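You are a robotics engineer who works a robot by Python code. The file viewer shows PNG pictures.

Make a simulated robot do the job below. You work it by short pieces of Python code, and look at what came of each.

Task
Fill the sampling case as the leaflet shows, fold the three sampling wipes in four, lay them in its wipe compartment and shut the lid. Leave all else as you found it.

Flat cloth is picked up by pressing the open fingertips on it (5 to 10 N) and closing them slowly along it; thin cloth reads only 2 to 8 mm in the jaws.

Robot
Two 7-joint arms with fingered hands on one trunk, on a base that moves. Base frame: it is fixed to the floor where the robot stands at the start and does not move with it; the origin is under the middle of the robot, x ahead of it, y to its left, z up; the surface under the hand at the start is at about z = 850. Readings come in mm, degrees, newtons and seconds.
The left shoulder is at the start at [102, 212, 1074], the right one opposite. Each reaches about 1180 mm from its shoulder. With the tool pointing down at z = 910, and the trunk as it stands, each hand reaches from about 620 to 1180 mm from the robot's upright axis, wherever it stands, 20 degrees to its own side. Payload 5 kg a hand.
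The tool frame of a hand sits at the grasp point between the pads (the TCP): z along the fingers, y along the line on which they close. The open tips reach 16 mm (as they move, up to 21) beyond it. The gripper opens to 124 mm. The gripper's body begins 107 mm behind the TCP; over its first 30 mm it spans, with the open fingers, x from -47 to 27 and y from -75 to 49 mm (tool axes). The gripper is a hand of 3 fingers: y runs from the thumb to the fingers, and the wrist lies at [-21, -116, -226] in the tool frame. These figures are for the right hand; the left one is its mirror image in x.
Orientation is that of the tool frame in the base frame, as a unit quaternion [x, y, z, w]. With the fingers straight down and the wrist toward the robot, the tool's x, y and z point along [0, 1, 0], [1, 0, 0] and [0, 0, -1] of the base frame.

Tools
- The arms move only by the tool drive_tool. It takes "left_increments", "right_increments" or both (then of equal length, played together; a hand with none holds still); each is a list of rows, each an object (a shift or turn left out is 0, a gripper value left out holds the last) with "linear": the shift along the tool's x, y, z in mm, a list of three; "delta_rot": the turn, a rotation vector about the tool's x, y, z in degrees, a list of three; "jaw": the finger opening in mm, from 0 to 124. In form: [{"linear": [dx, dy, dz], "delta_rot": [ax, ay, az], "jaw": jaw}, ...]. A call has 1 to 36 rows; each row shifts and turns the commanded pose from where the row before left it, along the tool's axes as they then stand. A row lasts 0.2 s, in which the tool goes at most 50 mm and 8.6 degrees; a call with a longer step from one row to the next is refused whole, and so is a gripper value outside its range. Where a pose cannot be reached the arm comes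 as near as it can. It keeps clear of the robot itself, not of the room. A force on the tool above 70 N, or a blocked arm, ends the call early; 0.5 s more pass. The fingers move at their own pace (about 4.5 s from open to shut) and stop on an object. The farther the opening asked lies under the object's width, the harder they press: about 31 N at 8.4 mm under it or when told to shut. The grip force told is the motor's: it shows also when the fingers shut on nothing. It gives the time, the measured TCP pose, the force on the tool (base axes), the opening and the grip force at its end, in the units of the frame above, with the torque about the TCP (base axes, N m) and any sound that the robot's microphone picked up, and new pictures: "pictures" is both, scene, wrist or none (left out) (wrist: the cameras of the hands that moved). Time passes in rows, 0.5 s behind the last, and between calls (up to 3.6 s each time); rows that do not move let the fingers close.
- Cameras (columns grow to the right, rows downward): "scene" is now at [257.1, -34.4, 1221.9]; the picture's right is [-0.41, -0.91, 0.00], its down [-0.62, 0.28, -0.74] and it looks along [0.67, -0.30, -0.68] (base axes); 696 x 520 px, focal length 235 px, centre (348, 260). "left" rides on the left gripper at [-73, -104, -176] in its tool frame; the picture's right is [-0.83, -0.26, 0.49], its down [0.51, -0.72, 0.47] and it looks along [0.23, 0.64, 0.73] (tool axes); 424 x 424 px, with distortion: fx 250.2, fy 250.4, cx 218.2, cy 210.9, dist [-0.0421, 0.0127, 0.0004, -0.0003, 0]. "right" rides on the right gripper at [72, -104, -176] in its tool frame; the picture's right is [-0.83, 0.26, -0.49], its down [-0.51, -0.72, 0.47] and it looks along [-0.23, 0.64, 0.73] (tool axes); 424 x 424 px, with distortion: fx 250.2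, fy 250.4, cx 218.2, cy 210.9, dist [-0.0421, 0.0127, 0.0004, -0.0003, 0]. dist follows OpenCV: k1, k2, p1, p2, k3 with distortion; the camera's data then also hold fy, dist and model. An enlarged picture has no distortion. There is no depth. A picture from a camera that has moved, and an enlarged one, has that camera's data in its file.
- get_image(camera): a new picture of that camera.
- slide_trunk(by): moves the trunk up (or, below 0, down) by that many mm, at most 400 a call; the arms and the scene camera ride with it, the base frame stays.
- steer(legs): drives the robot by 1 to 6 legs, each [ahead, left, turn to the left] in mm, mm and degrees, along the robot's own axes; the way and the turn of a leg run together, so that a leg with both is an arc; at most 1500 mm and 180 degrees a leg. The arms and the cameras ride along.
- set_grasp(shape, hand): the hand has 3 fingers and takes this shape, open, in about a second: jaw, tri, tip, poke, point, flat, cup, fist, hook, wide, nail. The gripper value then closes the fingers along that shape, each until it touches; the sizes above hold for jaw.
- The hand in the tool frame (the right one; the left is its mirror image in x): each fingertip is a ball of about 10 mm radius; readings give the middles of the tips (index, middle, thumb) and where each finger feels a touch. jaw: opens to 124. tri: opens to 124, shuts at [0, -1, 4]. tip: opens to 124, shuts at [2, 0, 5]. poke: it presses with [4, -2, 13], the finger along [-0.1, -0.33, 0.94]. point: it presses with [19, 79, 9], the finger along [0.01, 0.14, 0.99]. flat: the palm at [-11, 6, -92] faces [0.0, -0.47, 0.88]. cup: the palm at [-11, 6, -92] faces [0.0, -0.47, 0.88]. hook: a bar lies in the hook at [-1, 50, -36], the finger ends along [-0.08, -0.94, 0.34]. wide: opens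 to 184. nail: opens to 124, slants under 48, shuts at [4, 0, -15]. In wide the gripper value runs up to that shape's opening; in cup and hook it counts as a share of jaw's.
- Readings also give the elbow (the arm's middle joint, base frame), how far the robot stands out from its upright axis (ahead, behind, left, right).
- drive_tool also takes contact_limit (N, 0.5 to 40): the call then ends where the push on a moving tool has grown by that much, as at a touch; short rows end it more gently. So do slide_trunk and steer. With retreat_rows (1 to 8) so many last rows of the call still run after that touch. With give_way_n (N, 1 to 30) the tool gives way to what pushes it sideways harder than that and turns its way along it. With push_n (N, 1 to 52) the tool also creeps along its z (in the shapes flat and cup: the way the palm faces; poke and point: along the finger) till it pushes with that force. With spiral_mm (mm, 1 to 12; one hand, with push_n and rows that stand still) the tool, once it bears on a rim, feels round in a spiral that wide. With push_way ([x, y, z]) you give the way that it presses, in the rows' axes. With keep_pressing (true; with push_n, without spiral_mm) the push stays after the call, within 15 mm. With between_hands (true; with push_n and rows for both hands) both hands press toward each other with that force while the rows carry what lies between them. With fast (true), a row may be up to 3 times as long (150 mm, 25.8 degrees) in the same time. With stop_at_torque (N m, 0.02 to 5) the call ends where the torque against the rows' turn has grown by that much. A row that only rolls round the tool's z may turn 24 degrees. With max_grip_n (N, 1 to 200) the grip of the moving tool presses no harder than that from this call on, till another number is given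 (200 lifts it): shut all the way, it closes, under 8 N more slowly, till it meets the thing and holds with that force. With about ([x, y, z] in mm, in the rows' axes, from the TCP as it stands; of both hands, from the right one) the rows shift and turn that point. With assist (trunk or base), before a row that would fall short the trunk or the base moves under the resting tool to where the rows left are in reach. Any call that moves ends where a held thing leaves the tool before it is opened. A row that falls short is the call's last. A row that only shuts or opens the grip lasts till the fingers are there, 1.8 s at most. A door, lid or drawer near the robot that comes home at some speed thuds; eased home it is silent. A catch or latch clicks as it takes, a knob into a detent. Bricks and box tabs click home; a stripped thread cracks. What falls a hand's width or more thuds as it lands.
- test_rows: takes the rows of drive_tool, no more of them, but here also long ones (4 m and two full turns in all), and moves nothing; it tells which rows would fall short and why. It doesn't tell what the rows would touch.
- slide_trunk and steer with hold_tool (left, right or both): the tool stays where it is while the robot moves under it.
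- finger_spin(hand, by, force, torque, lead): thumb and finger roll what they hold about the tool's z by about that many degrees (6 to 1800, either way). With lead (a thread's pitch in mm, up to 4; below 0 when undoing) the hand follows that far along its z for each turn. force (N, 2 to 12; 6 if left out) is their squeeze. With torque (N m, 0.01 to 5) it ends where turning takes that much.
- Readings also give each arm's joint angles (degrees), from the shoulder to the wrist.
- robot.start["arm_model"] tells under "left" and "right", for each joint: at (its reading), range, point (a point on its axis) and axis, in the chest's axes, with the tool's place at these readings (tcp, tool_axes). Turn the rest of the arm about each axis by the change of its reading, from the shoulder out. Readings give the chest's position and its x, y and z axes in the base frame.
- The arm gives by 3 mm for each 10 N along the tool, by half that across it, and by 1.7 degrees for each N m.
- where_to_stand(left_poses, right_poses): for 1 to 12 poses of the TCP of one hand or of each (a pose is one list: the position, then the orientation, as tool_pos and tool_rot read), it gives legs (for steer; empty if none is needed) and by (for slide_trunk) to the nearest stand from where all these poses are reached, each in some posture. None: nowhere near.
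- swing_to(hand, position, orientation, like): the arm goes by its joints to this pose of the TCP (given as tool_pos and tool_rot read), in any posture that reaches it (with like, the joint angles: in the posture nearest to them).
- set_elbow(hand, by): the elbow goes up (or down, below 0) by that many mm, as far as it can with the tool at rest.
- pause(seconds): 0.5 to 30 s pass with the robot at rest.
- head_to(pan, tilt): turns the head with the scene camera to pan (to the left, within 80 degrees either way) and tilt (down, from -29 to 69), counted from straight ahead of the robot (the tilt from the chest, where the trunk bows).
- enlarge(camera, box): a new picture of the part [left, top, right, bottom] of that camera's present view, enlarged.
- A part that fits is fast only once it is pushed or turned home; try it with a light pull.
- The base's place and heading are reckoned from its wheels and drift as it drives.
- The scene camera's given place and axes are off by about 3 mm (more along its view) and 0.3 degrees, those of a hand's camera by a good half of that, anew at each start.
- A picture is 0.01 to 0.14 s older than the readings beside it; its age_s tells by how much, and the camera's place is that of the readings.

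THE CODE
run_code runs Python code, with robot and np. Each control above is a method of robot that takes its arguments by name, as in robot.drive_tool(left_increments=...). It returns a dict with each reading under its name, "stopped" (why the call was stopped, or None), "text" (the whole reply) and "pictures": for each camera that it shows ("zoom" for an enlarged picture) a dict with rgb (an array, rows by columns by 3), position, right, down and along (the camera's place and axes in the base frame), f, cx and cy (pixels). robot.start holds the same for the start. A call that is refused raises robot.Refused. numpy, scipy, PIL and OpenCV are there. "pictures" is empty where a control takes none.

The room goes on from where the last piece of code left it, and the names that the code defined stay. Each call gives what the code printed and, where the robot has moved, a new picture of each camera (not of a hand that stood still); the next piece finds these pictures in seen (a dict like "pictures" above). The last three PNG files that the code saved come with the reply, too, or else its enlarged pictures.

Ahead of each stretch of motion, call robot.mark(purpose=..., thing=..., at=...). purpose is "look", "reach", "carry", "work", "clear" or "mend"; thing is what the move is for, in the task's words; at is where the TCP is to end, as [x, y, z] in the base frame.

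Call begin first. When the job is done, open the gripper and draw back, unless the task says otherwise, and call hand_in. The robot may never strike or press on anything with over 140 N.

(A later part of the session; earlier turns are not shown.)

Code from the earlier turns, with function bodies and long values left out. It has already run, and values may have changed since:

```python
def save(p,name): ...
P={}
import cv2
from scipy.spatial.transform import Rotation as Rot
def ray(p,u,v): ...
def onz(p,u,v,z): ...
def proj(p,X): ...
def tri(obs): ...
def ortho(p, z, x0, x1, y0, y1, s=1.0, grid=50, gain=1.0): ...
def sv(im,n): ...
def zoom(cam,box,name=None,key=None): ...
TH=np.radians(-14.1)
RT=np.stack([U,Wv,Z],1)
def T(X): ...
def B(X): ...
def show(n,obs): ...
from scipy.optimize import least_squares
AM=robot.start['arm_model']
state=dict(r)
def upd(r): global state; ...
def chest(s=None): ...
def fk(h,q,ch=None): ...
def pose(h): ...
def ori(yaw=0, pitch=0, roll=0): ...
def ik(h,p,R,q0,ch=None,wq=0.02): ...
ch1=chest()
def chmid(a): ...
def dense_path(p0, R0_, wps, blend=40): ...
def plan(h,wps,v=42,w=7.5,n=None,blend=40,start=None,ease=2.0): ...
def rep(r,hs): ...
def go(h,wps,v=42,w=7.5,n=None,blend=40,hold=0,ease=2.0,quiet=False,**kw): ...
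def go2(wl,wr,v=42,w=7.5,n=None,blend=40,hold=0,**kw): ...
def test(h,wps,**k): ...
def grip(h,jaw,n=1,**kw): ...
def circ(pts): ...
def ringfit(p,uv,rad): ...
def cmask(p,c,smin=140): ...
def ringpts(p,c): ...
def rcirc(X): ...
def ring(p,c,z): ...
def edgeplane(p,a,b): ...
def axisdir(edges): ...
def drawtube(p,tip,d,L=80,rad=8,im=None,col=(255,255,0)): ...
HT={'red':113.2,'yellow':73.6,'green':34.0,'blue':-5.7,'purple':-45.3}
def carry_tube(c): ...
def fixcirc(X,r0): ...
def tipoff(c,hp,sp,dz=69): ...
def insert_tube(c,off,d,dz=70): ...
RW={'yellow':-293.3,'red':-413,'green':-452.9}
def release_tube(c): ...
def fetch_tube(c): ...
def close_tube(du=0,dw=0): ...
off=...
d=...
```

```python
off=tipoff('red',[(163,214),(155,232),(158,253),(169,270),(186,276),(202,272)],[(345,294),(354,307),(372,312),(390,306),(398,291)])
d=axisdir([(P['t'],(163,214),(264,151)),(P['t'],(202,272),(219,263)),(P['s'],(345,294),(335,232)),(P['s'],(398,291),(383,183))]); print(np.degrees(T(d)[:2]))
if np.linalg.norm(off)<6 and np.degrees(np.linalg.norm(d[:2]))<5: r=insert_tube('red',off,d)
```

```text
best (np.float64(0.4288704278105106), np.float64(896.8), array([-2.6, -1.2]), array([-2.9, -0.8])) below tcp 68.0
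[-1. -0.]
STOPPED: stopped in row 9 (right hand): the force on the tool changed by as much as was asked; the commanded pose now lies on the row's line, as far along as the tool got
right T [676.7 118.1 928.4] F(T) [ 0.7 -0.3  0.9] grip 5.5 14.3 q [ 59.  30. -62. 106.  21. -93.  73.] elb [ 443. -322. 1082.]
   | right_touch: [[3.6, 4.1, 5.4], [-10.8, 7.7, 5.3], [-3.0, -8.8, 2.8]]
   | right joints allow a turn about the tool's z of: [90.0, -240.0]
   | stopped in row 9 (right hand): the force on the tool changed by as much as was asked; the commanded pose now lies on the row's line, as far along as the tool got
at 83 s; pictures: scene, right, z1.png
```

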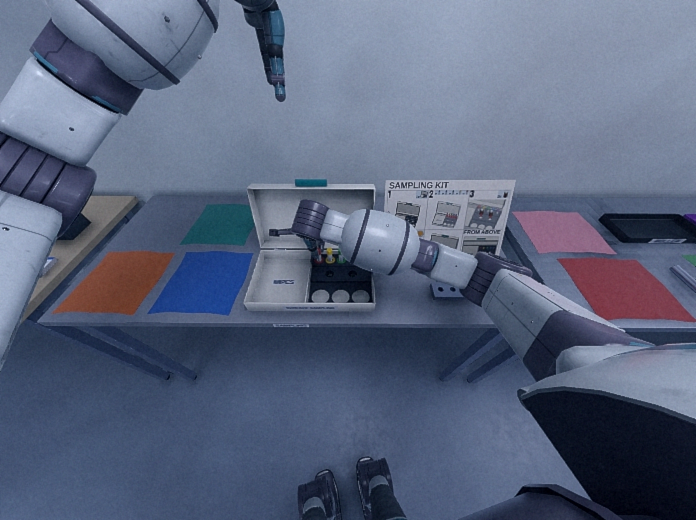

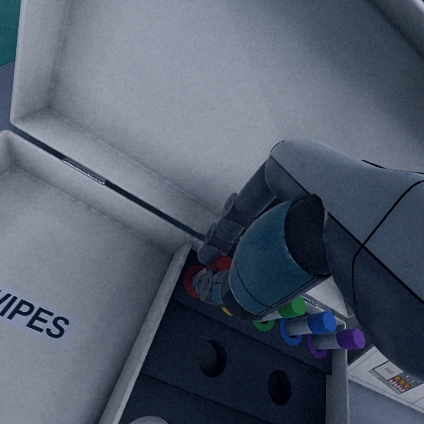

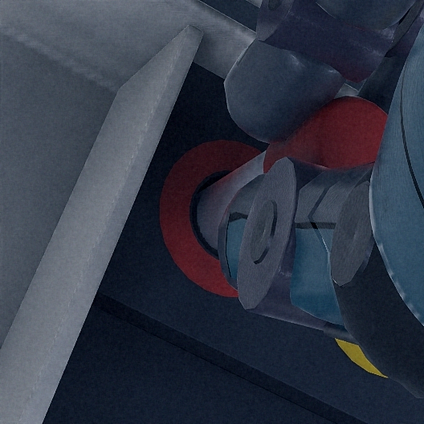

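```python
def chest_at(u,w,head=np.degrees(TH),a=1.0):
    cp,cR=chmid(a); Q=Rot.from_euler('z',head,degrees=True).as_matrix()
    return Q@(cp-[3,2.4,0])+B([u,w,0]),Q@cR
# obstacles as point clouds (table coords)
def quad(a,b,c,n=25):
    a,b,c=map(np.array,(a,b,c)); s=np.linspace(0,1,n)
    return (a+s[:,None,None]*(b-a)+s[None,:,None]*(c-a)).reshape(-1,3)
LID=np.vstack([quad([703,-70,903],[703,328,903],[763,-70,1113]),quad([756,-70,888],[756,328,888],[817,-70,1098]),quad([763,-70,1113],[763,328,1113],[817,-70,1098]),quad([780,78,1131],[780,182,1131],[802,78,1125],8)])
LEAF=quad([656,-104,850],[656,-528,850],[814,-104,1115])
WALL=quad([1125,-600,850],[1125,900,850],[1125,-600,1700],60)
OBS=np.vstack([LID,LEAF,WALL])
def spheres(h,q,ch,jaw=45):
    p,R,pts=fk(h,q,ch); s=1 if h=='right' else -1
    el,wr,sh=pts[3],pts[5],pts[1]; out=[]
    ax=fk_axis5(h,q,ch)
    for t in np.linspace(0,1,6): out.append((sh+(el-sh)*t,70,'upper'))
    for t in np.linspace(0,1,12):
        c=el+(wr-el)*t; dd=np.linalg.norm(c-wr)
        out.append((c,70 if 130<dd<300 else 55,'fore'))
    for c,rr,nm in [([-21,-85,-180],45,'cuff'),([-8,-40,-125],42,'palm'),([-4,10,-100],38,'knuck'),([0,-50,-75],30,'thumb'),([72,-104,-180],24,'cam'),([-4,jaw/2+18,-50],27,'fing'),([-4,jaw/2+12,-5],24,'tips'),([0,-jaw/2-18,-15],20,'ttip')]:
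        out.append((p+R@(np.array(c)*[s,1,1]),rr,nm))
    return out
def fk_axis5(h,q,ch): return None
def clear(h,q,ch,obs=None,jaw=45):
    obs=OBS if obs is None else obs
    res={}
    for c,rr,nm in spheres(h,q,ch,jaw):
        dd=np.linalg.norm(obs-T(c),axis=1).min()-rr; res[nm]=min(res.get(nm,1e9),dd)
    k=sorted(res,key=res.get)[:2]; return [(n,int(res[n])) for n in k]
def ik_elb(h,p,R,ch,zel,q0):
    rg=np.array(AM[h]['range']); q0=np.clip(q0,rg[:,0]+2.1,rg[:,1]-2.1)
    def f(q):
        pp,RR,pts=fk(h,q,ch)
        return np.r_[pp-p,5*np.degrees(Rot.from_matrix(RR@R.T).as_rotvec()),0.02*(pts[3][2]-zel),0.003*(q-q0)]
    s=least_squares(f,q0,bounds=(rg[:,0]+2,rg[:,1]-2)); e=f(s.x); return s.x,np.linalg.norm(e[:3])+np.linalg.norm(e[3:6])
QH={'right':np.array([70,50,-70,90,50,-70,40.]),'left':np.array([85,40,-70,85,60,-80,20.])}
for bu in (100,160):
  ch=chest_at(bu,0); print('base u',bu)
  for k,h,p,R in [('b1 p0 y45','right',[1007,-71,900],ori(45)),('b1 p0 y70','right',[1007,-71,900],ori(70)),('b1 p-10','right',[1007,-71,900],ori(0,-10)),('b2 y-90','left',[930,221,900],ori(-90)),('b2 y-70','left',[930,221,900],ori(-70)),
     ('bh y70','right',[612,-3,900],ori(70)),('bh y45','right',[612,-3,900],ori(45)),('bhL y-70','left',[612,76,900],ori(-70)),('dish','right',[535,-25,880],ori(0)),('dish','right',[535,100,880],ori(0))]:
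    for zel in (1200,1380):
        q,e=ik_elb(h,B(p),R,ch,zel,QH[h]); pts=fk(h,q,ch)[2]
        print('  ',k,q.round(0),round(e,1),'elb',T(pts[3]).round(0),'wr',T(pts[5]).round(0),clear(h,q,ch))
```

```text
base u 100
   b1 p0 y45 [ 80.  22. -77.  53.  83. -46. -20.] 0.0 elb [ 547. -358. 1200.] wr [ 940. -168. 1125.] [('fore', -28), ('cam', 47)]
   b1 p0 y45 [ 105.   13. -142.   53.  162.  -23.  -47.] 0.0 elb [ 590. -300. 1363.] wr [ 940. -168. 1125.] [('fore', 26), ('cam', 47)]
   b1 p0 y70 [ 80.  13. -66.  34.  96. -62. -62.] 0.0 elb [ 563. -292. 1199.] wr [ 987. -187. 1125.] [('fore', -27), ('cam', 72)]
   b1 p0 y70 [  97.   11. -129.   34.  162.  -48.  -76.] 0.1 elb [ 589. -279. 1297.] wr [ 987. -187. 1125.] [('fore', 8), ('cam', 72)]
   b1 p-10 [ 80.  17. -76.  54.  52. -63.  41.] 0.0 elb [ 557. -322. 1200.] wr [ 932.  -92. 1142.] [('fore', -18), ('fing', 43)]
   b1 p-10 [ 107.    8. -142.   54.  106.  -33.   49.] 0.0 elb [ 596. -258. 1378.] wr [ 932.  -92. 1142.] [('fore', 35), ('fing', 43)]
   b2 y-90 [ 78.  29. -69.  46. 106. -75. -83.] 0.0 elb [ 521.  414. 1199.] wr [ 951.  337. 1126.] [('fore', -10), ('cam', 20)]
   b2 y-90 [ 100.   26. -129.   46.  162.  -60.  -99.] 0.1 elb [ 559.  394. 1324.] wr [ 951.  337. 1126.] [('cam', 20), ('fore', 28)]
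   b2 y-70 [ 77.  36. -72.  59. 103. -60. -60.] 0.0 elb [ 492.  463. 1200.] wr [ 911.  337. 1126.] [('cam', -9), ('fore', -2)]
   b2 y-70 [ 104.   31. -133.   59.  162.  -41.  -82.] 0.0 elb [ 543.  432. 1355.] wr [ 911.  337. 1126.] [('cam', -9), ('fore', 23)]
   bh y70 [ 75.  45. -90. 118.  61. -45.   6.] 0.0 elb [ 442. -529. 1200.] wr [ 592. -119. 1125.] [('tips', 51), ('fing', 56)]
   bh y70 [ 108.   36. -130.  118.   52.  -21.   33.] 0.0 elb [ 520. -475. 1379.] wr [ 592. -119. 1125.] [('tips', 51), ('fing', 56)]
   bh y45 [ 76.  45. -94. 123.  37. -54.  46.] 0.0 elb [ 446. -525. 1200.] wr [ 545. -100. 1125.] [('tips', 40), ('fing', 43)]
   bh y45 [ 107.   35. -131.  123.   26.  -39.   79.] 0.0 elb [ 528. -463. 1379.] wr [ 545. -100. 1125.] [('tips', 40), ('fing', 43)]
   bhL y-70 [ 70.  54. -83. 119.  68. -45.  -6.] 0.0 elb [ 383.  576. 1200.] wr [ 592.  192. 1126.] [('tips', 51), ('fing', 56)]
   bhL y-70 [ 109.   46. -131.  119.   64.  -20.   15.] 0.0 elb [ 471.  534. 1379.] wr [ 592.  192. 1126.] [('tips', 51), ('fing', 56)]
   dish [  80.   37. -109.  134.   19.  -90.  106.] 0.0 elb [ 488. -474. 1200.] wr [ 419.  -46. 1105.] [('tips', 95), ('fing', 103)]
   dish [ 107.   20. -138.  134.   26.  -78.  135.] 0.0 elb [ 576. -358. 1379.] wr [ 419.  -46. 1105.] [('tips', 95), ('fing', 103)]
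   dish [  83.   18. -110.  125.   26.  -95.  114.] 0.0 elb [ 554. -333. 1200.] wr [ 419.   79. 1105.] [('fing', 103), ('tips', 110)]
   dish [ 107.    4. -132.  125.   38.  -79.  139.] 0.0 elb [ 598. -220. 1379.] wr [ 419.   79. 1105.] [('fing', 103), ('tips', 110)]
base u 160
   b1 p0 y45 [ 79.  29. -80.  69.  77. -45.  -8.] 0.0 elb [ 582. -418. 1200.] wr [ 940. -168. 1125.] [('fore', -32), ('cam', 47)]
   b1 p0 y45 [ 107.   21. -134.   69.  128.  -17.  -20.] 0.0 elb [ 633. -365. 1377.] wr [ 940. -168. 1125.] [('fore', 33), ('cam', 47)]
   b1 p0 y70 [ 80.  25. -77.  57.  99. -55. -49.] 0.0 elb [ 597. -383. 1199.] wr [ 987. -187. 1125.] [('fore', -25), ('cam', 72)]
   b1 p0 y70 [ 104.   19. -133.   57.  162.  -35.  -73.] 0.0 elb [ 641. -342. 1353.] wr [ 987. -187. 1125.] [('fore', 34), ('cam', 72)]
   b1 p-10 [ 80.  24. -80.  70.  51. -66.  51.] 0.0 elb [ 599. -379. 1200.] wr [ 932.  -92. 1142.] [('fore', -21), ('fing', 43)]
   b1 p-10 [ 107.   17. -130.   70.   81.  -40.   65.] 0.0 elb [ 643. -331. 1379.] wr [ 932.  -92. 1142.] [('fore', 41), ('fing', 43)]
   b2 y-90 [ 76.  39. -73.  64. 108. -69. -76.] 0.0 elb [ 539.  481. 1200.] wr [ 951.  337. 1126.] [('fore', 8), ('cam', 20)]
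   b2 y-90 [ 106.   33. -134.   64.  162.  -50.  -98.] 0.0 elb [ 596.  445. 1367.] wr [ 951.  337. 1126.] [('cam', 20), ('fore', 48)]
   b2 y-70 [ 74.  44. -73.  74. 101. -56. -52.] 0.0 elb [ 511.  515. 1200.] wr [ 911.  337. 1126.] [('cam', -9), ('fore', 6)]
   b2 y-70 [ 108.   37. -134.   74.  155.  -33.  -77.] 0.0 elb [ 575.  479. 1378.] wr [ 911.  337. 1126.] [('cam', -9), ('fore', 28)]
   bh y70 [ 74.  48. -93. 126.  53. -46.  14.] 0.0 elb [ 488. -543. 1200.] wr [ 592. -119. 1125.] [('tips', 51), ('fing', 56)]
   bh y70 [ 108.   37. -132.  126.   37.  -25.   49.] 0.0 elb [ 576. -482. 1379.] wr [ 592. -119. 1125.] [('tips', 51), ('fing', 56)]
   bh y45 [ 76.  46. -97. 131.  30. -57.  53.] 0.0 elb [ 497. -534. 1200.] wr [ 545. -100. 1125.] [('tips', 40), ('fing', 43)]
   bh y45 [ 108.   34. -134.  131.   19.  -45.   87.] 0.0 elb [ 590. -460. 1379.] wr [ 545. -100. 1125.] [('tips', 40), ('fing', 43)]
   bhL y-70 [ 67.  57. -84. 127.  61. -46.   1.] 0.0 elb [ 418.  593. 1200.] wr [ 592.  192. 1126.] [('tips', 51), ('fing', 56)]
   bhL y-70 [ 109.   48. -134.  127.   46.  -22.   31.] 0.0 elb [ 518.  548. 1379.] wr [ 592.  192. 1126.] [('tips', 51), ('fing', 56)]
   dish [  81.   34. -116.  139.   16.  -96.  114.] 0.0 elb [ 560. -456. 1200.] wr [ 419.  -46. 1105.] [('tips', 95), ('fing', 103)]
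   dish [ 107.   14. -142.  139.   25.  -84.  145.] 0.0 elb [ 648. -309. 1379.] wr [ 419.  -46. 1105.] [('tips', 95), ('fing', 103)]
   dish [  83.   15. -115.  130.   26. -100.  122.] 0.0 elb [ 621. -304. 1200.] wr [ 419.   79. 1105.] [('fing', 103), ('tips', 110)]
   dish [ 107.   -1. -134.  130.   39.  -84.  147.] 0.0 elb [ 656. -177. 1379.] wr [ 419.   79. 1105.] [('fing', 103), ('tips', 110)]
at 83 s; pictures: none, as the robot has not moved
```

```python
p=zoom('scene',[260,150,560,375],None,'arm')
im=p['rgb'].copy()
q=state['right_joint angles']; ch=chest()
pp,R,pts=fk('right',q,ch)
for c,rr,nm in spheres('right',q,ch,10):
    uv=proj(p,c); dd=(c-p['position'])@p['along']
    if nm!='upper': cv2.circle(im,tuple(int(x) for x in uv),int(rr*p['f']/dd),(255,255,0),1)
for c in pts[3:]: cv2.circle(im,tuple(int(x) for x in proj(p,c)),4,(255,0,0),-1)
sv(cv2.resize(im,None,fx=1.5,fy=1.5),'o1.png')
```

```text
at 83 s; pictures: o1.png
```

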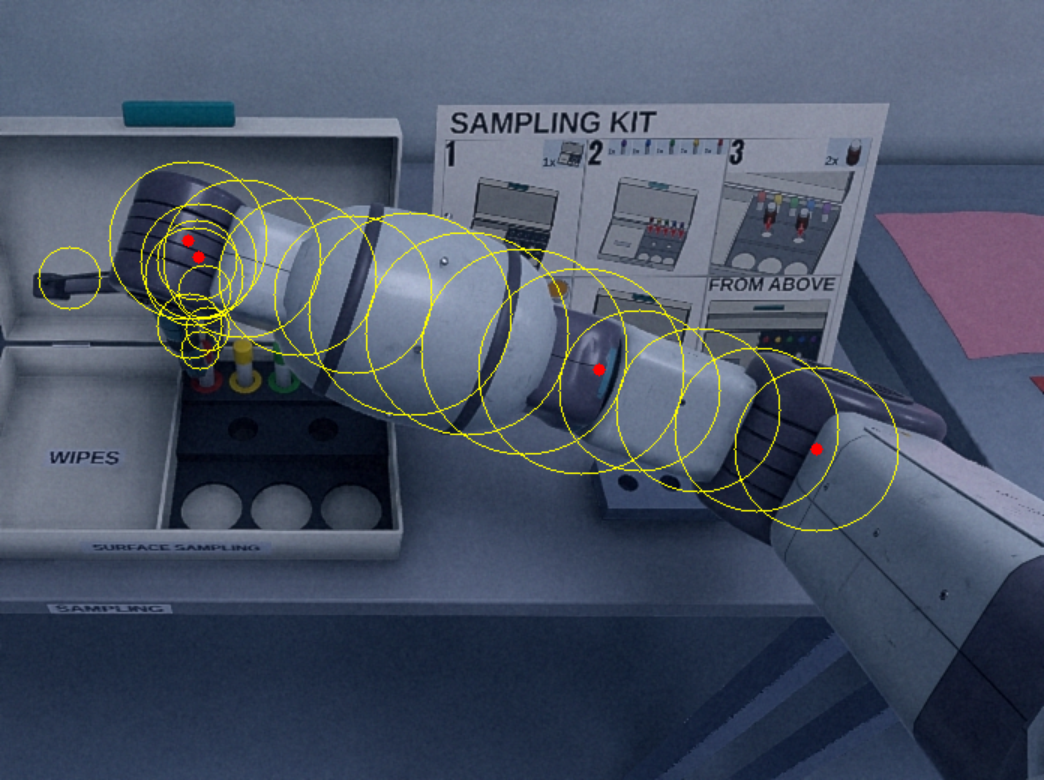

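```python
def spheres(h,q,ch,jaw=45):
    p,R,pts=fk(h,q,ch); s=1 if h=='right' else -1
    el,wr,sh=pts[3],pts[5],pts[1]; out=[]
    for t in np.linspace(0,1,6): out.append((sh+(el-sh)*t,70,'upper'))
    L=np.linalg.norm(el-wr)
    for dd in (0,35,70,125,160,195,260,310,360,L):
        out.append((wr+(el-wr)*dd/L,75 if 110<dd<240 else 56,'fore'))
    for c,rr,nm in [([-21,-85,-180],45,'cuff'),([-8,-40,-125],42,'palm'),([-4,10,-100],38,'knuck'),([0,-50,-75],30,'thumb'),([78,-108,-184],24,'cam'),([-4,jaw/2+18,-50],27,'fing'),([-4,jaw/2+12,-5],24,'tips'),([0,-jaw/2-18,-15],20,'ttip')]:
        out.append((p+R@(np.array(c)*[s,1,1]),rr,nm))
    return out
ch=chest_at(170,30)
for h,p,L in [('right',[1007,-71,900],[(0,-10),(0,-20),(20,-10),(40,-10),(60,0),(60,-10),(80,0)]),('left',[930,221,900],[(-90,0),(-100,0),(-110,0),(-120,0),(-100,-10)])]:
  for yaw,pit in L:
    for zel in (1300,1400):
        q,e=ik_elb(h,B(p),ori(yaw,pit),ch,zel,QH[h]); pts=fk(h,q,ch)[2]
        print(h,yaw,pit,q.round(0),round(e,1),'elb',T(pts[3]).round(0),'wr',T(pts[5]).round(0),clear(h,q,ch))
```

```text
right 0 -10 [  95.   27. -107.   73.   65.  -53.   60.] 0.0 elb [ 626. -371. 1300.] wr [ 932.  -92. 1142.] [('fore', 3), ('fing', 43)]
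right 0 -10 [ 110.   19. -135.   73.   82.  -37.   66.] 0.0 elb [ 648. -315. 1399.] wr [ 932.  -92. 1142.] [('fore', 31), ('fing', 43)]
right 0 -20 [  95.   23. -107.   64.   80.  -58.   47.] 0.0 elb [ 638. -339. 1299.] wr [ 975.  -92. 1151.] [('fore', 23), ('fing', 36)]
right 0 -20 [ 110.   14. -139.   64.  109.  -40.   45.] 0.0 elb [ 657. -277. 1398.] wr [ 975.  -92. 1151.] [('fing', 36), ('knuck', 37)]
right 20 -10 [  95.   28. -107.   71.   76.  -45.   33.] 0.0 elb [ 623. -378. 1299.] wr [ 944. -117. 1142.] [('fore', 6), ('fing', 44)]
right 20 -10 [ 110.   20. -137.   71.   97.  -28.   34.] 0.0 elb [ 646. -321. 1399.] wr [ 944. -117. 1142.] [('fore', 34), ('fing', 44)]
right 40 -10 [  95.   27. -107.   67.   92.  -42.    0.] 0.0 elb [ 625. -374. 1299.] wr [ 963. -135. 1142.] [('fore', 13), ('fing', 51)]
right 40 -10 [ 110.   19. -139.   67.  126.  -26.  -10.] 0.0 elb [ 649. -314. 1398.] wr [ 963. -135. 1142.] [('fore', 41), ('fing', 51)]
right 60 0 [  95.   29. -110.   65.  120.  -35.  -41.] 0.0 elb [ 617. -390. 1299.] wr [ 968. -182. 1125.] [('fore', 3), ('cam', 53)]
right 60 0 [ 107.   22. -138.   65.  162.  -25.  -64.] 0.0 elb [ 641. -340. 1380.] wr [ 968. -182. 1125.] [('fore', 27), ('cam', 53)]
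right 60 -10 [  95.   25. -108.   61.  111.  -45.  -33.] 0.0 elb [ 631. -357. 1299.] wr [ 988. -147. 1142.] [('fore', 20), ('knuck', 63)]
right 60 -10 [ 110.   15. -144.   61.  156.  -32.  -53.] 0.0 elb [ 655. -290. 1396.] wr [ 988. -147. 1142.] [('fore', 52), ('knuck', 63)]
right 80 0 [  95.   24. -113.   54.  140.  -48.  -74.] 0.0 elb [ 634. -351. 1298.] wr [1008. -189. 1125.] [('fore', 16), ('cuff', 67)]
right 80 0 [ 102.   20. -131.   54.  162.  -44.  -83.] 0.0 elb [ 646. -325. 1342.] wr [1008. -189. 1125.] [('fore', 34), ('cuff', 67)]
left -90 0 [  94.   38. -108.   68.  134.  -54.  -81.] 0.0 elb [ 581.  508. 1299.] wr [ 951.  337. 1126.] [('cam', 13), ('fore', 24)]
left -90 0 [ 107.   32. -135.   68.  162.  -47.  -96.] 0.0 elb [ 610.  469. 1375.] wr [ 951.  337. 1126.] [('cam', 13), ('fore', 39)]
left -100 0 [  95.   35. -110.   63.  137.  -61.  -91.] 0.0 elb [ 594.  487. 1299.] wr [ 971.  331. 1126.] [('fore', 26), ('cam', 34)]
left -100 0 [ 106.   29. -135.   63.  162.  -55. -103.] 0.0 elb [ 619.  451. 1366.] wr [ 971.  331. 1126.] [('cam', 34), ('fore', 41)]
left -110 0 [  95.   32. -111.   58.  139.  -68. -101.] 0.0 elb [ 607.  464. 1299.] wr [ 990.  323. 1126.] [('fore', 31), ('cam', 56)]
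left -110 0 [ 105.   26. -135.   58.  162.  -63. -111.] 0.0 elb [ 629.  430. 1359.] wr [ 990.  323. 1126.] [('fore', 44), ('cam', 56)]
left -120 0 [  95.   29. -113.   53.  140.  -75. -110.] 0.0 elb [ 620.  440. 1298.] wr [1007.  311. 1126.] [('fore', 31), ('cam', 79)]
left -120 0 [ 104.   23. -136.   53.  162.  -70. -119.] 0.0 elb [ 638.  406. 1353.] wr [1006.  311. 1126.] [('fore', 49), ('cam', 79)]
left -100 -10 [  94.   35. -106.   67.  121.  -61.  -80.] 0.0 elb [ 597.  483. 1299.] wr [ 964.  291. 1142.] [('fore', 25), ('cam', 25)]
left -100 -10 [ 110.   26. -140.   67.  155.  -50.  -95.] 0.0 elb [ 628.  427. 1398.] wr [ 964.  291. 1142.] [('cam', 25), ('fore', 52)]
at 83 s; pictures: none, as the robot has not moved
```

```python
release_tube('red')
p,R=pose('right'); t=T(p)
wps=[(B([t[0]-1,t[1],975]),R,None,12),(B([645,60,1080]),ori(15),50,60),(B([700,-130,1220]),ori(54,-10))]
test('right',wps)
robot.mark(purpose='reach',thing='brown bottle behind the leaflet',at=B([1007,-71,900]).tolist())
r=go('right',wps)
zoom('scene',[295,235,395,310],'z3.png','tubes_done')
```

```text
12 rows
every row is in reach
right fingertips at the last pose, as now bent (base frame): [[657.0, -276.0, 1211.0], [673.0, -295.0, 1211.0], [626.0, -313.0, 1220.0]]
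right T [ 698.8 -130.6 1219.4] F(T) [ 0.3 -0.3 -0.1] grip 48.0 0.1 q [ 74.  56. -41. 107.  81. -91.   2.] elb [ 425. -509. 1255.]
   | right joints allow a turn about the tool's z of: [180.0, -160.0]
at 87 s; pictures: scene, right, z3.png
```

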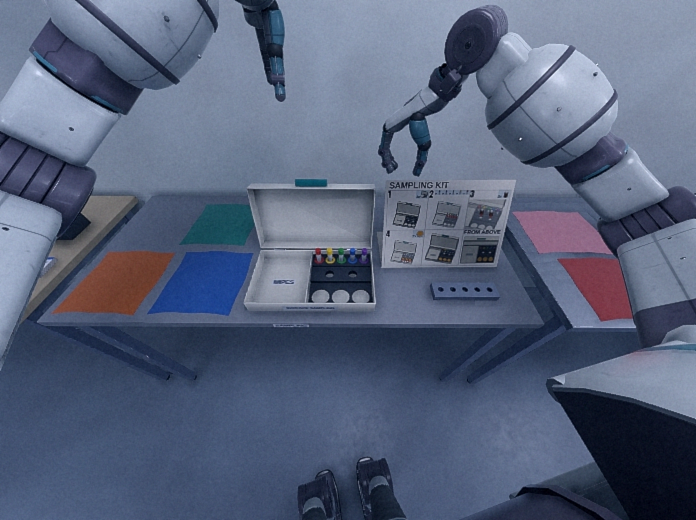

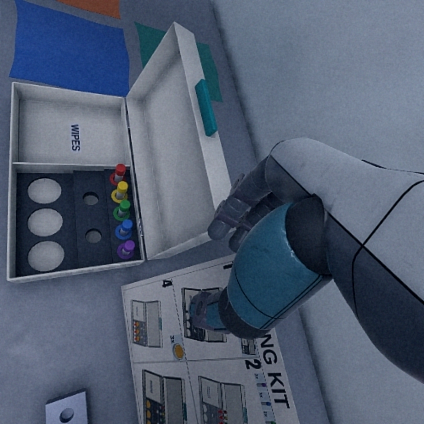

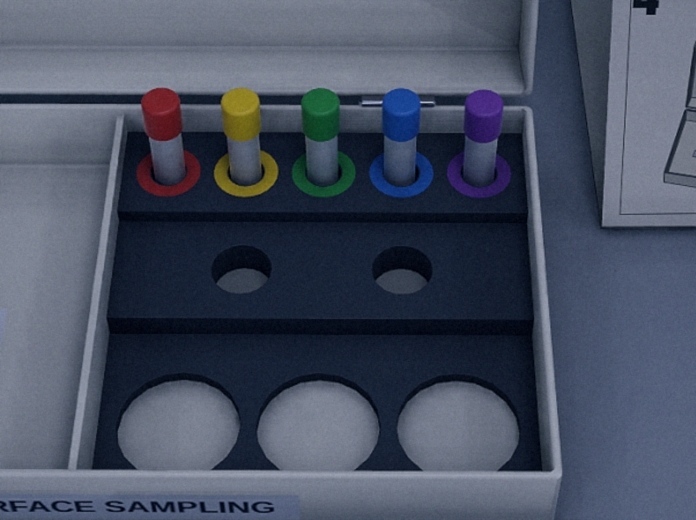

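```python
zoom('right',[0,140,150,290],'z1.png','r3_case')
zoom('right',[0,0,280,280],'z2.png','r3_all')
tgt=B([170,30,0])[:2]-np.array(state['robot x, y, heading'][:2]); th=TH-np.radians(state['robot x, y, heading'][2])
V=np.array([[np.sin(th)/th,-(1-np.cos(th))/th],[(1-np.cos(th))/th,np.sin(th)/th]])
al=np.linalg.solve(V,tgt); print(al,np.degrees(th))
r=upd(robot.steer(legs=[[float(al[0]),float(al[1]),float(np.degrees(th))]])); rep(r,['left','right']); print(state['robot x, y, heading'],T([*state['robot x, y, heading'][:2],0]),state['chest position'],state['trunk travel left (down, up)'])
```

```text
[170.3   6.3] -14.2
left T [ 958.     2.4 1374.4] F(T) [ 0.3 -0.2  0.2] grip 123.6 0.1 q [  99.   17.  -55.   86.   50. -104.   51.] elb [ 661.  347. 1359.]
right T [ 819.  -270.4 1219.1] F(T) [ 0.2 -0.5 -0.4] grip 48.0 0.0 q [ 75.  56. -41. 107.  81. -92.   2.] elb [ 460. -570. 1255.]
[175.7, -17.6, -14.2] [174.7  25.7   0. ] [176.8, -17.3, 1364.4] [-543.0, 20.0]
at 90 s; pictures: scene, right, left, z1.png, z2.png
```

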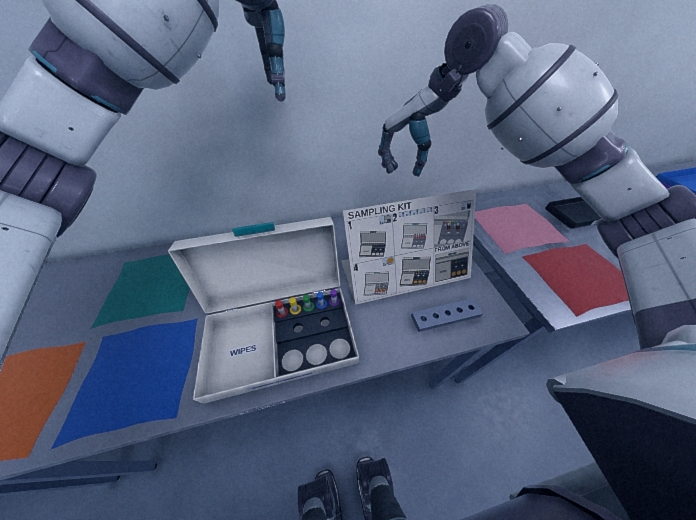

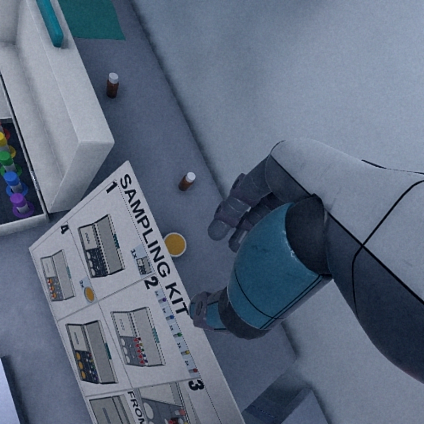

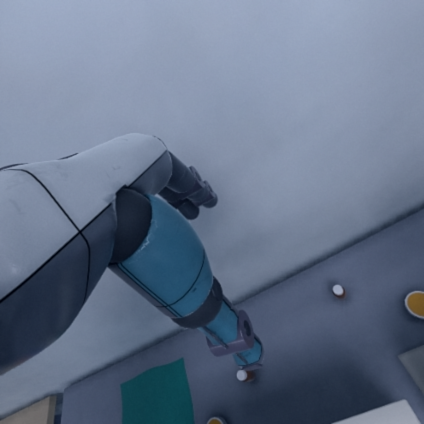

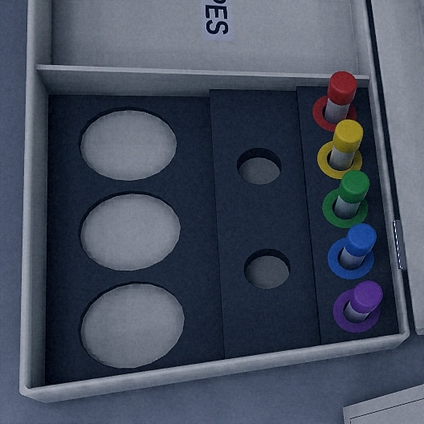

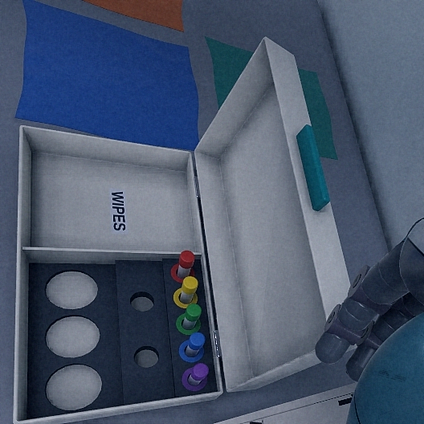

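```python
P['r4']=seen['right']; P['l4']=seen['left']; P['s4']=seen['scene']
zoom('right',[80,60,260,280],'z1.png','r4z')
zoom('left',[190,230,424,424],'z2.png','l4z')
show('bottle1 cap',[(P['r4'],191,176),(P['l4'],338,290)])
show('bottle2 cap',[(P['r4'],113,77),(P['l4'],242,376)])
show('dish1',[(P['r4'],175,244),(P['l4'],418,304)])
print(T(onz(P['l4'],216,427,870)))
def orthoT(p,z,u0,u1,w0,w1,s=1.0,grid=50,gain=1.3):
    H=int((u1-u0)*s); W=int((w1-w0)*s)
    xs=u1-(np.arange(H)+.5)/s; ys=w1-(np.arange(W)+.5)/s
    X=np.stack([*np.meshgrid(xs,ys,indexing='ij'),np.full((H,W),z)],-1)@RT.T
    uv=proj(p,X).astype(np.float32)
    im=cv2.remap(p['rgb'],uv[...,0]-.5,uv[...,1]-.5,cv2.INTER_CUBIC)
    im=np.clip(im.astype(float)*gain,0,255).astype(np.uint8).copy()
    if grid:
        ov=im.copy()
        for x in np.arange(np.ceil(u0/grid)*grid,u1,grid):
            r=int((u1-x)*s); cv2.line(ov,(0,r),(W,r),(255,255,0),1)
            for I in (im,ov): cv2.putText(I,str(int(x)),(2,r-2),0,0.4,(255,255,0),1)
        for y in np.arange(np.ceil(w0/grid)*grid,w1,grid):
            c=int((w1-y)*s); cv2.line(ov,(c,0),(c,H),(255,255,0),1)
            for I in (im,ov): cv2.putText(I,str(int(y)),(c+2,12),0,0.4,(255,255,0),1)
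        im=cv2.addWeighted(im,0.7,ov,0.3,0)
    return im
sv(np.vstack([orthoT(P['l4'],855,650,1150,-650,650,0.8,100),orthoT(P['r4'],855,650,1150,-650,650,0.8,100)]),'o1.png')
```

```text
bottle1 cap [ 961.6 -315.7  912.8] T [1009.6  -71.9  912.8] [0.8, 0.8]
bottle2 cap [951.4 -12.7 916.1] T [925.8 219.4 916.1] [2.2, 2.2]
dish1 [ 850.9 -422.6  851. ] T [ 928.2 -202.6  851. ] [0.1, 0.1]
[854.2 344.1 870. ]
at 90 s; pictures: z1.png, z2.png, o1.png
```

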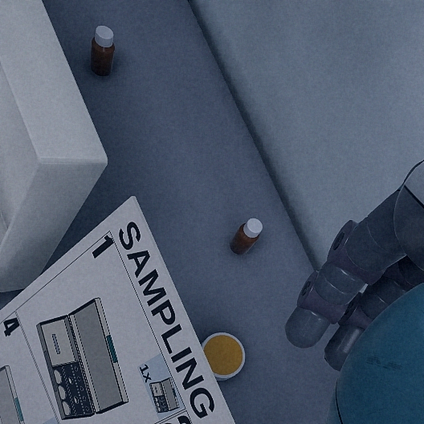

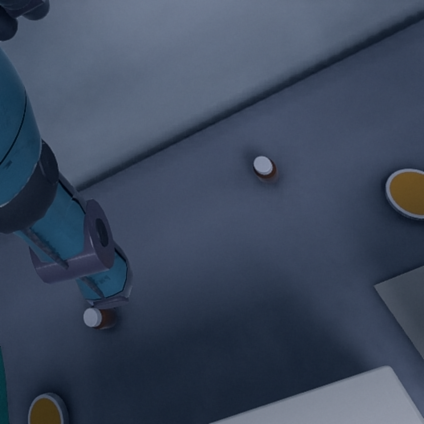

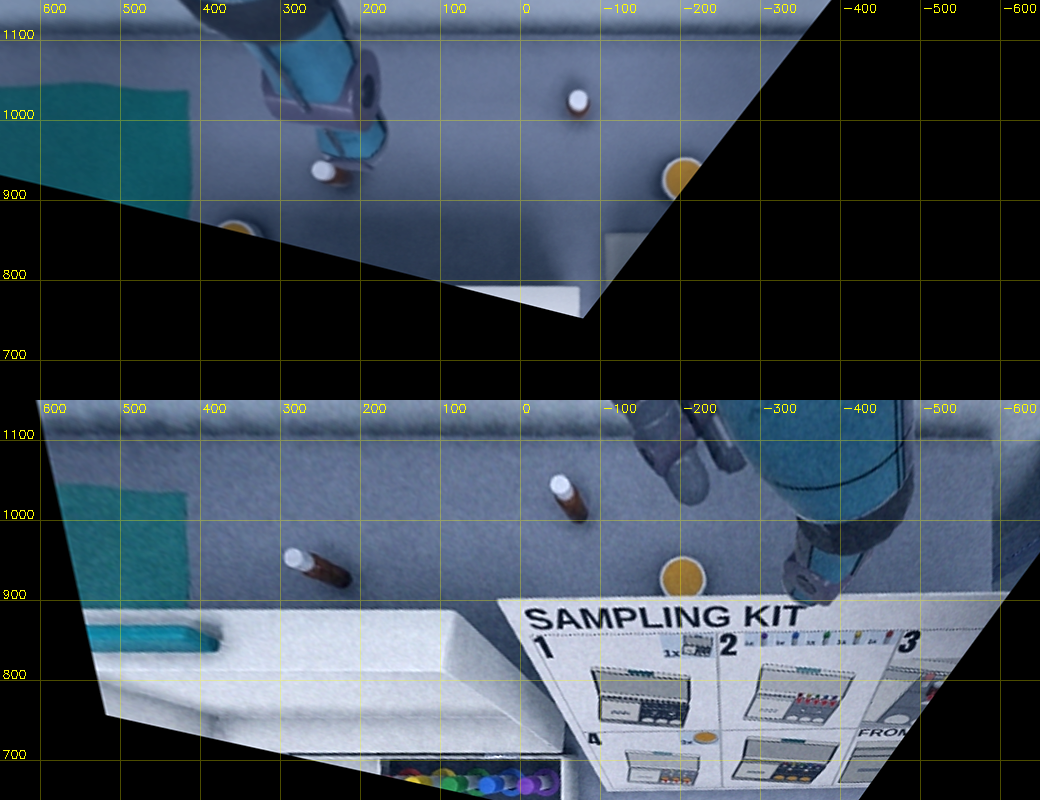

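```python
def jac(h,q,ch):
    p,R,_=fk(h,q,ch); J=np.zeros((6,7))
    for i in range(7):
        dq=np.zeros(7); dq[i]=0.05; p2,R2,_=fk(h,q+dq,ch)
        J[:3,i]=(p2-p)/0.05; J[3:,i]=np.degrees(Rot.from_matrix(R2@R.T).as_rotvec())/0.05*5
    return p,R,J
def follow(h,q,poses,ch):
    q=np.array(q,float); rg=np.array(AM[h]['range']); out=[]
    for p,R,*_ in poses:
        for _ in range(3):
            pp,RR,J=jac(h,q,ch); e=np.r_[p-pp,5*np.degrees(Rot.from_matrix(R@RR.T).as_rotvec())]
            q=np.clip(q+J.T@np.linalg.solve(J@J.T+0.01*np.eye(6),e),rg[:,0],rg[:,1])
        out.append(q.copy())
    return out
qa=np.array([59,30,-62,106,21,-93,73.]); pa,Ra,_=fk('right',qa,ch1)
_,ps=plan('right',wps,start=(pa,Ra)); print(follow('right',qa,ps,ch1)[-1])
ch=chest()
def simdesc(h,p,R,ztop,zel,ch,q0=None,jaw=45):
    top=B([p[0],p[1],ztop]); q,e=ik_elb(h,top,R,ch,zel,QH[h] if q0 is None else q0)
    _,ps=plan(h,[(B(p),R)],start=(top,R),v=25); qs=follow(h,q,ps,ch)
    print(h,'top',q.round(0),round(e,1),T(fk(h,q,ch)[2][3]).round(0),'-> bottom',qs[-1].round(0),T(fk(h,qs[-1],ch)[2][3]).round(0),clear(h,qs[-1],ch,jaw=jaw)); return q
for zel in (1400,1460,1520):
    simdesc('left',[926,219,900],ori(-105),1100,zel,ch)
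    simdesc('right',[1009,-72,900],ori(50,-10),1050,zel,ch)
```

```text
[ 75.6  56.6 -42.5 106.4  81.6 -90.8   1.9]
left top [ 109.   40. -107.   72.  137.  -72.  -84.] 0.0 [ 584.  517. 1399.] -> bottom [  94.   35. -109.   63.  136.  -64.  -94.] [ 601.  486. 1296.] [('fore', 27), ('cam', 41)]
right top [ 109.   29. -111.   72.  107.  -49.  -13.] 0.0 [ 627. -392. 1399.] -> bottom [  98.   26. -113.   65.  105.  -40.  -17.] [ 637. -367. 1316.] [('fore', 23), ('fing', 54)]
left top [ 119.   36. -126.   72.  152.  -67.  -92.] 0.0 [ 589.  494. 1458.] -> bottom [ 102.   32. -126.   63.  152.  -59. -102.] [ 617.  466. 1343.] [('fore', 37), ('cam', 41)]
right top [ 117.   25. -128.   72.  124.  -40.  -19.] 0.0 [ 630. -363. 1459.] -> bottom [ 105.   22. -129.   65.  123.  -32.  -23.] [ 649. -340. 1365.] [('fore', 39), ('fing', 54)]
left top [ 124.   32. -137.   72.  162.  -65.  -98.] 0.0 [ 593.  471. 1492.] -> bottom [ 106.   29. -136.   63.  162.  -57. -107.] [ 627.  447. 1369.] [('cam', 41), ('fore', 43)]
right top [ 124.   18. -145.   72.  148.  -33.  -32.] 0.0 [ 632. -314. 1511.] -> bottom [ 111.   16. -144.   65.  147.  -26.  -35.] [ 659. -299. 1408.] [('fore', 50), ('fing', 54)]
at 90 s; pictures: none, as the robot has not moved
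```

```python
def simpath(h,wps,q=None,ch=None,jaw=45,obs=None,verbose=True,**k):
    ch=ch or chest(); q=np.array(state[h+'_joint angles'] if q is None else q,float)
    p,R,_=fk(h,q,ch); _,ps=plan(h,wps,start=(p,R),**k); qs=follow(h,q,ps,ch)
    cl=[clear(h,x,ch,obs,jaw)[0] for x in qs]; i=int(np.argmin([c[1] for c in cl]))
    err=max(np.linalg.norm(fk(h,x,ch)[0]-pp[0]) for x,pp in zip(qs,ps))
    if verbose: print(h,len(ps),'rows end q',qs[-1].round(0),'elb',T(fk(h,qs[-1],ch)[2][3]).round(0),'min clear',cl[i],'row',i,'end',clear(h,qs[-1],ch,obs,jaw),'err',round(err,1),'qmin',np.min(qs,0).round(0),'qmax',np.max(qs,0).round(0))
    return qs[-1]
def simswing(h,q1,ch=None,jaw=45,q0=None):
    ch=ch or chest(); q0=np.array(state[h+'_joint angles'] if q0 is None else q0,float)
    for t in np.linspace(0,1,6):
        q=q0+(q1-q0)*t; print('   ',T(fk(h,q,ch)[0]).round(0),clear(h,q,ch,jaw=jaw))
simpath('left',[(B([930,219,1250]),ori(-90)),(B([926,219,1100]),ori(-105))],jaw=100)
simpath('right',[(B([990,-100,1220]),ori(50,-10)),(B([1009,-72,1050]),ori(50,-10))])
qL=simdesc('left',[926,219,900],ori(-105),1130,1460,ch); simswing('left',qL,jaw=124)
qR=simdesc('right',[1009,-72,900],ori(50,-10),1130,1520,ch); simswing('right',qR)
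```

```text
left 18 rows end q [ 76.  33. -46.  72.  96. -99. -71.] elb [ 579.  477. 1201.] min clear ('fing', 71) row 0 end [('tips', 73), ('fing', 81)] err 0.0 qmin [  76.   17.  -55.   72.   50. -104.  -71.] qmax [ 98.  34. -43.  90.  96. -89.  50.]
right 12 rows end q [ 77.  26. -54.  72.  67. -79. -14.] elb [ 608. -368. 1196.] min clear ('fing', 54) row 11 end [('fing', 54), ('knuck', 58)] err 0.0 qmin [ 75.  26. -54.  72.  67. -93. -14.] qmax [ 86.  55. -41. 106.  80. -79.   2.]
left top [ 119.   37. -121.   72.  148.  -70.  -88.] 0.0 [ 584.  502. 1459.] -> bottom [ 100.   33. -122.   63.  148.  -60. -100.] [ 613.  472. 1333.] [('fore', 35), ('cam', 41)]
    [ 958.    2. 1374.] [('fing', 59), ('tips', 68)]
    [ 933.   23. 1300.] [('fing', 89), ('tips', 103)]
    [ 914.   65. 1239.] [('fing', 133), ('tips', 147)]
    [ 905.  113. 1190.] [('tips', 95), ('fore', 122)]
    [ 907.  163. 1154.] [('tips', 70), ('fing', 91)]
    [ 926.  219. 1130.] [('tips', 76), ('fore', 92)]
right top [ 125.   24. -133.   73.  133.  -43.  -22.] 0.0 [ 616. -354. 1518.] -> bottom [ 107.   20. -134.   65.  130.  -30.  -26.] [ 653. -328. 1381.] [('fore', 43), ('fing', 54)]
    [ 819. -271. 1220.] [('tips', 85), ('ttip', 108)]
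    [ 842. -159. 1184.] [('tips', 62), ('ttip', 70)]
    [ 858.  -74. 1152.] [('ttip', 44), ('tips', 58)]
    [ 883.  -26. 1123.] [('ttip', 49), ('tips', 66)]
    [ 932.  -25. 1108.] [('ttip', 82), ('thumb', 110)]
    [1009.  -72. 1130.] [('fing', 54), ('knuck', 58)]
at 90 s; pictures: none, as the robot has not moved
```

```python
def quat(R): return Rot.from_matrix(R).as_quat().tolist()
def swing(h,p,R,like):
    r=upd(robot.swing_to(hand=h,position=[float(x) for x in p],orientation=quat(R),like=[float(x) for x in like])); rep(r,[h]); return r
robot.mark(purpose='reach',thing='brown bottle behind the lid',at=B([926,219,900]).tolist())
r=swing('left',B([926,219,1130]),ori(-105),qL)
qR=simdesc('right',[1009,-72,900],ori(50,-10),1180,1550,ch); simswing('right',qR)
robot.mark(purpose='reach',thing='brown bottle behind the leaflet',at=B([1009,-72,900]).tolist())
r=swing('right',B([1009,-72,1180]),ori(50,-10),qR)
```

```text
left T [ 926.   218.8 1130.2] F(T) [ 0.2 -0.   0.1] grip 123.9 0.1 q [ 114.   38. -114.   72.  142.  -72.  -85.] elb [ 582.  509. 1434.]
right top [ 129.   23. -134.   72.  137.  -45.  -23.] 0.0 [ 605. -348. 1548.] -> bottom [ 108.   20. -136.   65.  133.  -29.  -28.] [ 654. -323. 1386.] [('fore', 45), ('fing', 54)]
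    [ 818. -270. 1220.] [('tips', 84), ('ttip', 108)]
    [ 839. -158. 1191.] [('tips', 65), ('ttip', 76)]
    [ 854.  -72. 1167.] [('ttip', 57), ('tips', 65)]
    [ 879.  -25. 1148.] [('ttip', 66), ('tips', 71)]
    [ 930.  -25. 1145.] [('ttip', 98), ('tips', 118)]
    [1008.  -72. 1182.] [('fing', 56), ('knuck', 59)]
right T [1009.4  -72.6 1180.7] F(T) [ 0.6 -0.5 -0.2] grip 48.0 0.0 q [ 127.   25. -128.   72.  130.  -48.  -20.] elb [ 606. -362. 1529.]
at 97 s; pictures: scene, right, left
```

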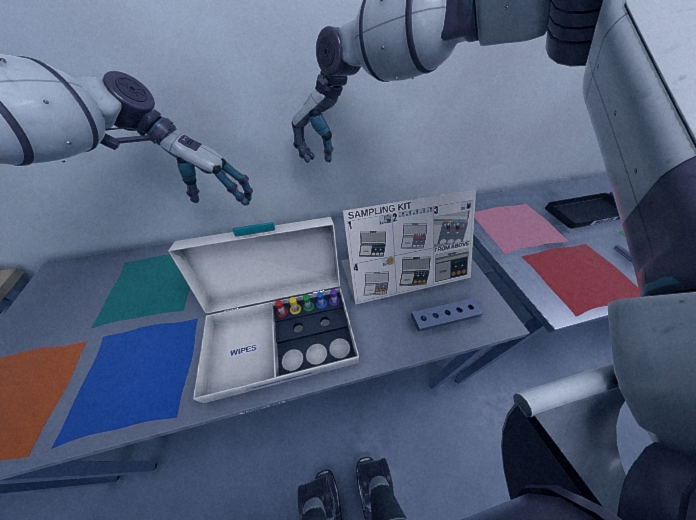

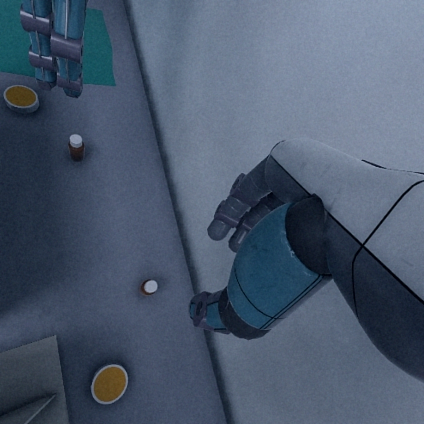

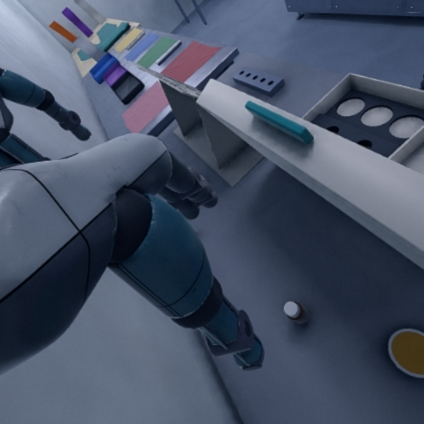

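```python
P['r5']=seen['right']; P['l5']=seen['left']; P['s5']=seen['scene']
sv(np.vstack([orthoT(P['l5'],855,650,1150,-650,650,0.9,100,1.6),orthoT(P['r5'],855,650,1150,-650,650,0.9,100,1.6)]),'o1.png')
zoom('left',[130,50,290,210],'z1.png')
zoom('left',[270,280,424,400],'z2.png','l5z')
zoom('right',[0,70,110,180],None,'r5a')
zoom('right',[70,260,220,410],None,'r5b')
save(P['l5z'],'z2.png')
```

```text
at 97 s; pictures: o1.png, z1.png, z2.png
```

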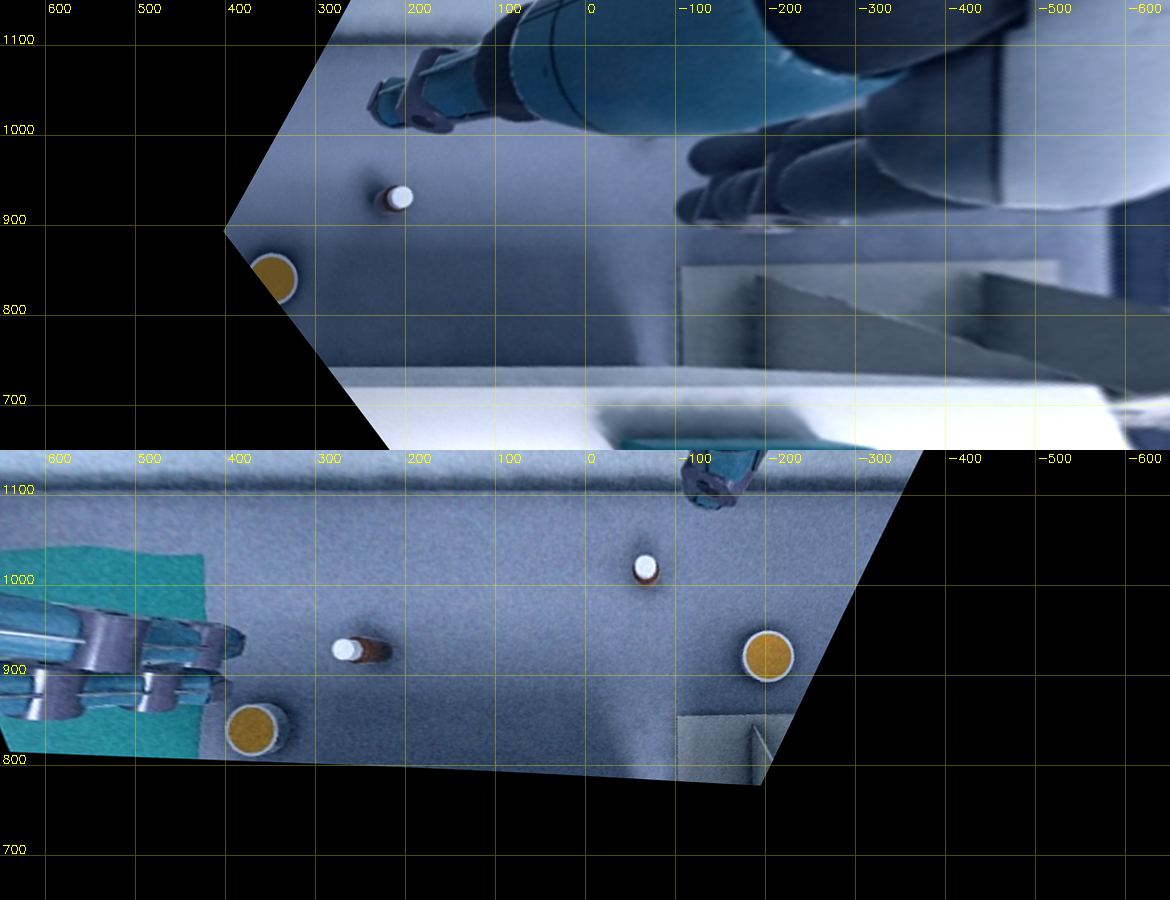

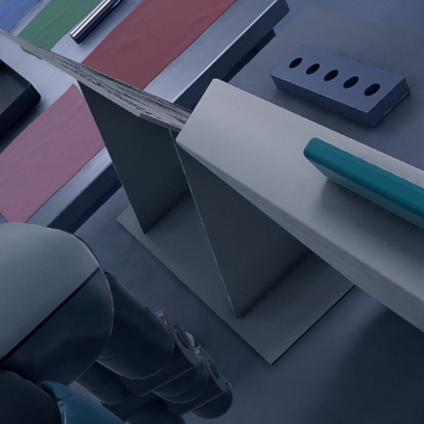

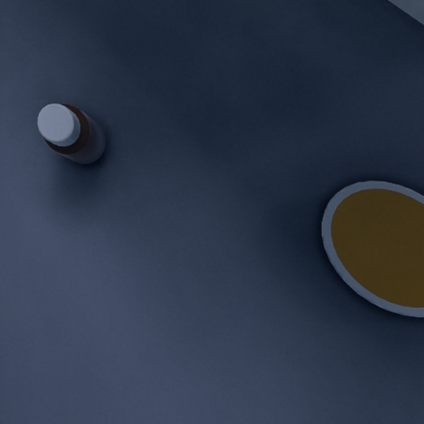

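```python
show('b2 cap',[(P['l5z'],55,122),(P['r5'],75.5,139.5),(P['l4'],242,376)])
show('b2 cap LL',[(P['l5z'],55,122),(P['l4'],242,376),(P['l1_b'],112,183)])
show('b1 cap RR',[(P['r5'],151,286.5),(P['r4z'],254,226)])
wl=[(B([928,217,965]),ori(-105),56)]; wr=[(B([1009,-72,965]),ori(50,-10),56)]
simpath('left',wl); simpath('right',wr)
r=go2(wl,wr,v=25,n=12,contact_limit=None) if False else go2(wl,wr,v=25,n=12)
zoom('left',[170,200,330,360],'z1.png','l6'); zoom('right',[100,200,260,360],'z2.png','r6')
```

```text
b2 cap [951.4 -11.3 919. ] T [925.5 220.8 919. ] [1.4, 3.2, 4.2]
b2 cap LL [952.1 -12.  912.6] T [926.3 220.3 912.6] [1.3, 1.8, 1.2]
b1 cap RR [ 961.6 -313.5  910.4] T [1009.   -69.8  910.4] [1.6, 1.6]
left 6 rows end q [ 102.   36. -115.   67.  141.  -64.  -93.] elb [ 601.  492. 1350.] min clear ('cam', 58) row 5 end [('cam', 58), ('knuck', 79)] err 0.0 qmin [ 102.   36. -115.   67.  141.  -71.  -93.] qmax [ 114.   39. -114.   72.  142.  -64.  -86.]
right 8 rows end q [ 112.   23. -131.   69.  126.  -34.  -22.] elb [ 643. -345. 1416.] min clear ('fing', 53) row 0 end [('fing', 54), ('knuck', 58)] err 0.0 qmin [ 112.   23. -131.   69.  126.  -47.  -22.] qmax [ 126.   25. -128.   73.  130.  -34.  -20.]
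left T [927.2 217.1 964.4] F(T) [ 0.1 -0.3 -0.1] grip 56.1 0.1 q [ 100.   36. -111.   67.  138.  -66.  -92.] elb [ 598.  496. 1338.]
right T [1008.6  -70.5  964.5] F(T) [ 0.3 -0.3 -0.1] grip 54.3 0.1 q [ 108.   25. -124.   69.  118.  -38.  -19.] elb [ 639. -359. 1393.]
   | left joints allow a turn about the tool's z of: [100.0, -60.0]
   | right joints allow a turn about the tool's z of: [160.0, -60.0]
at 100 s; pictures: scene, right, left, z1.png, z2.png
```

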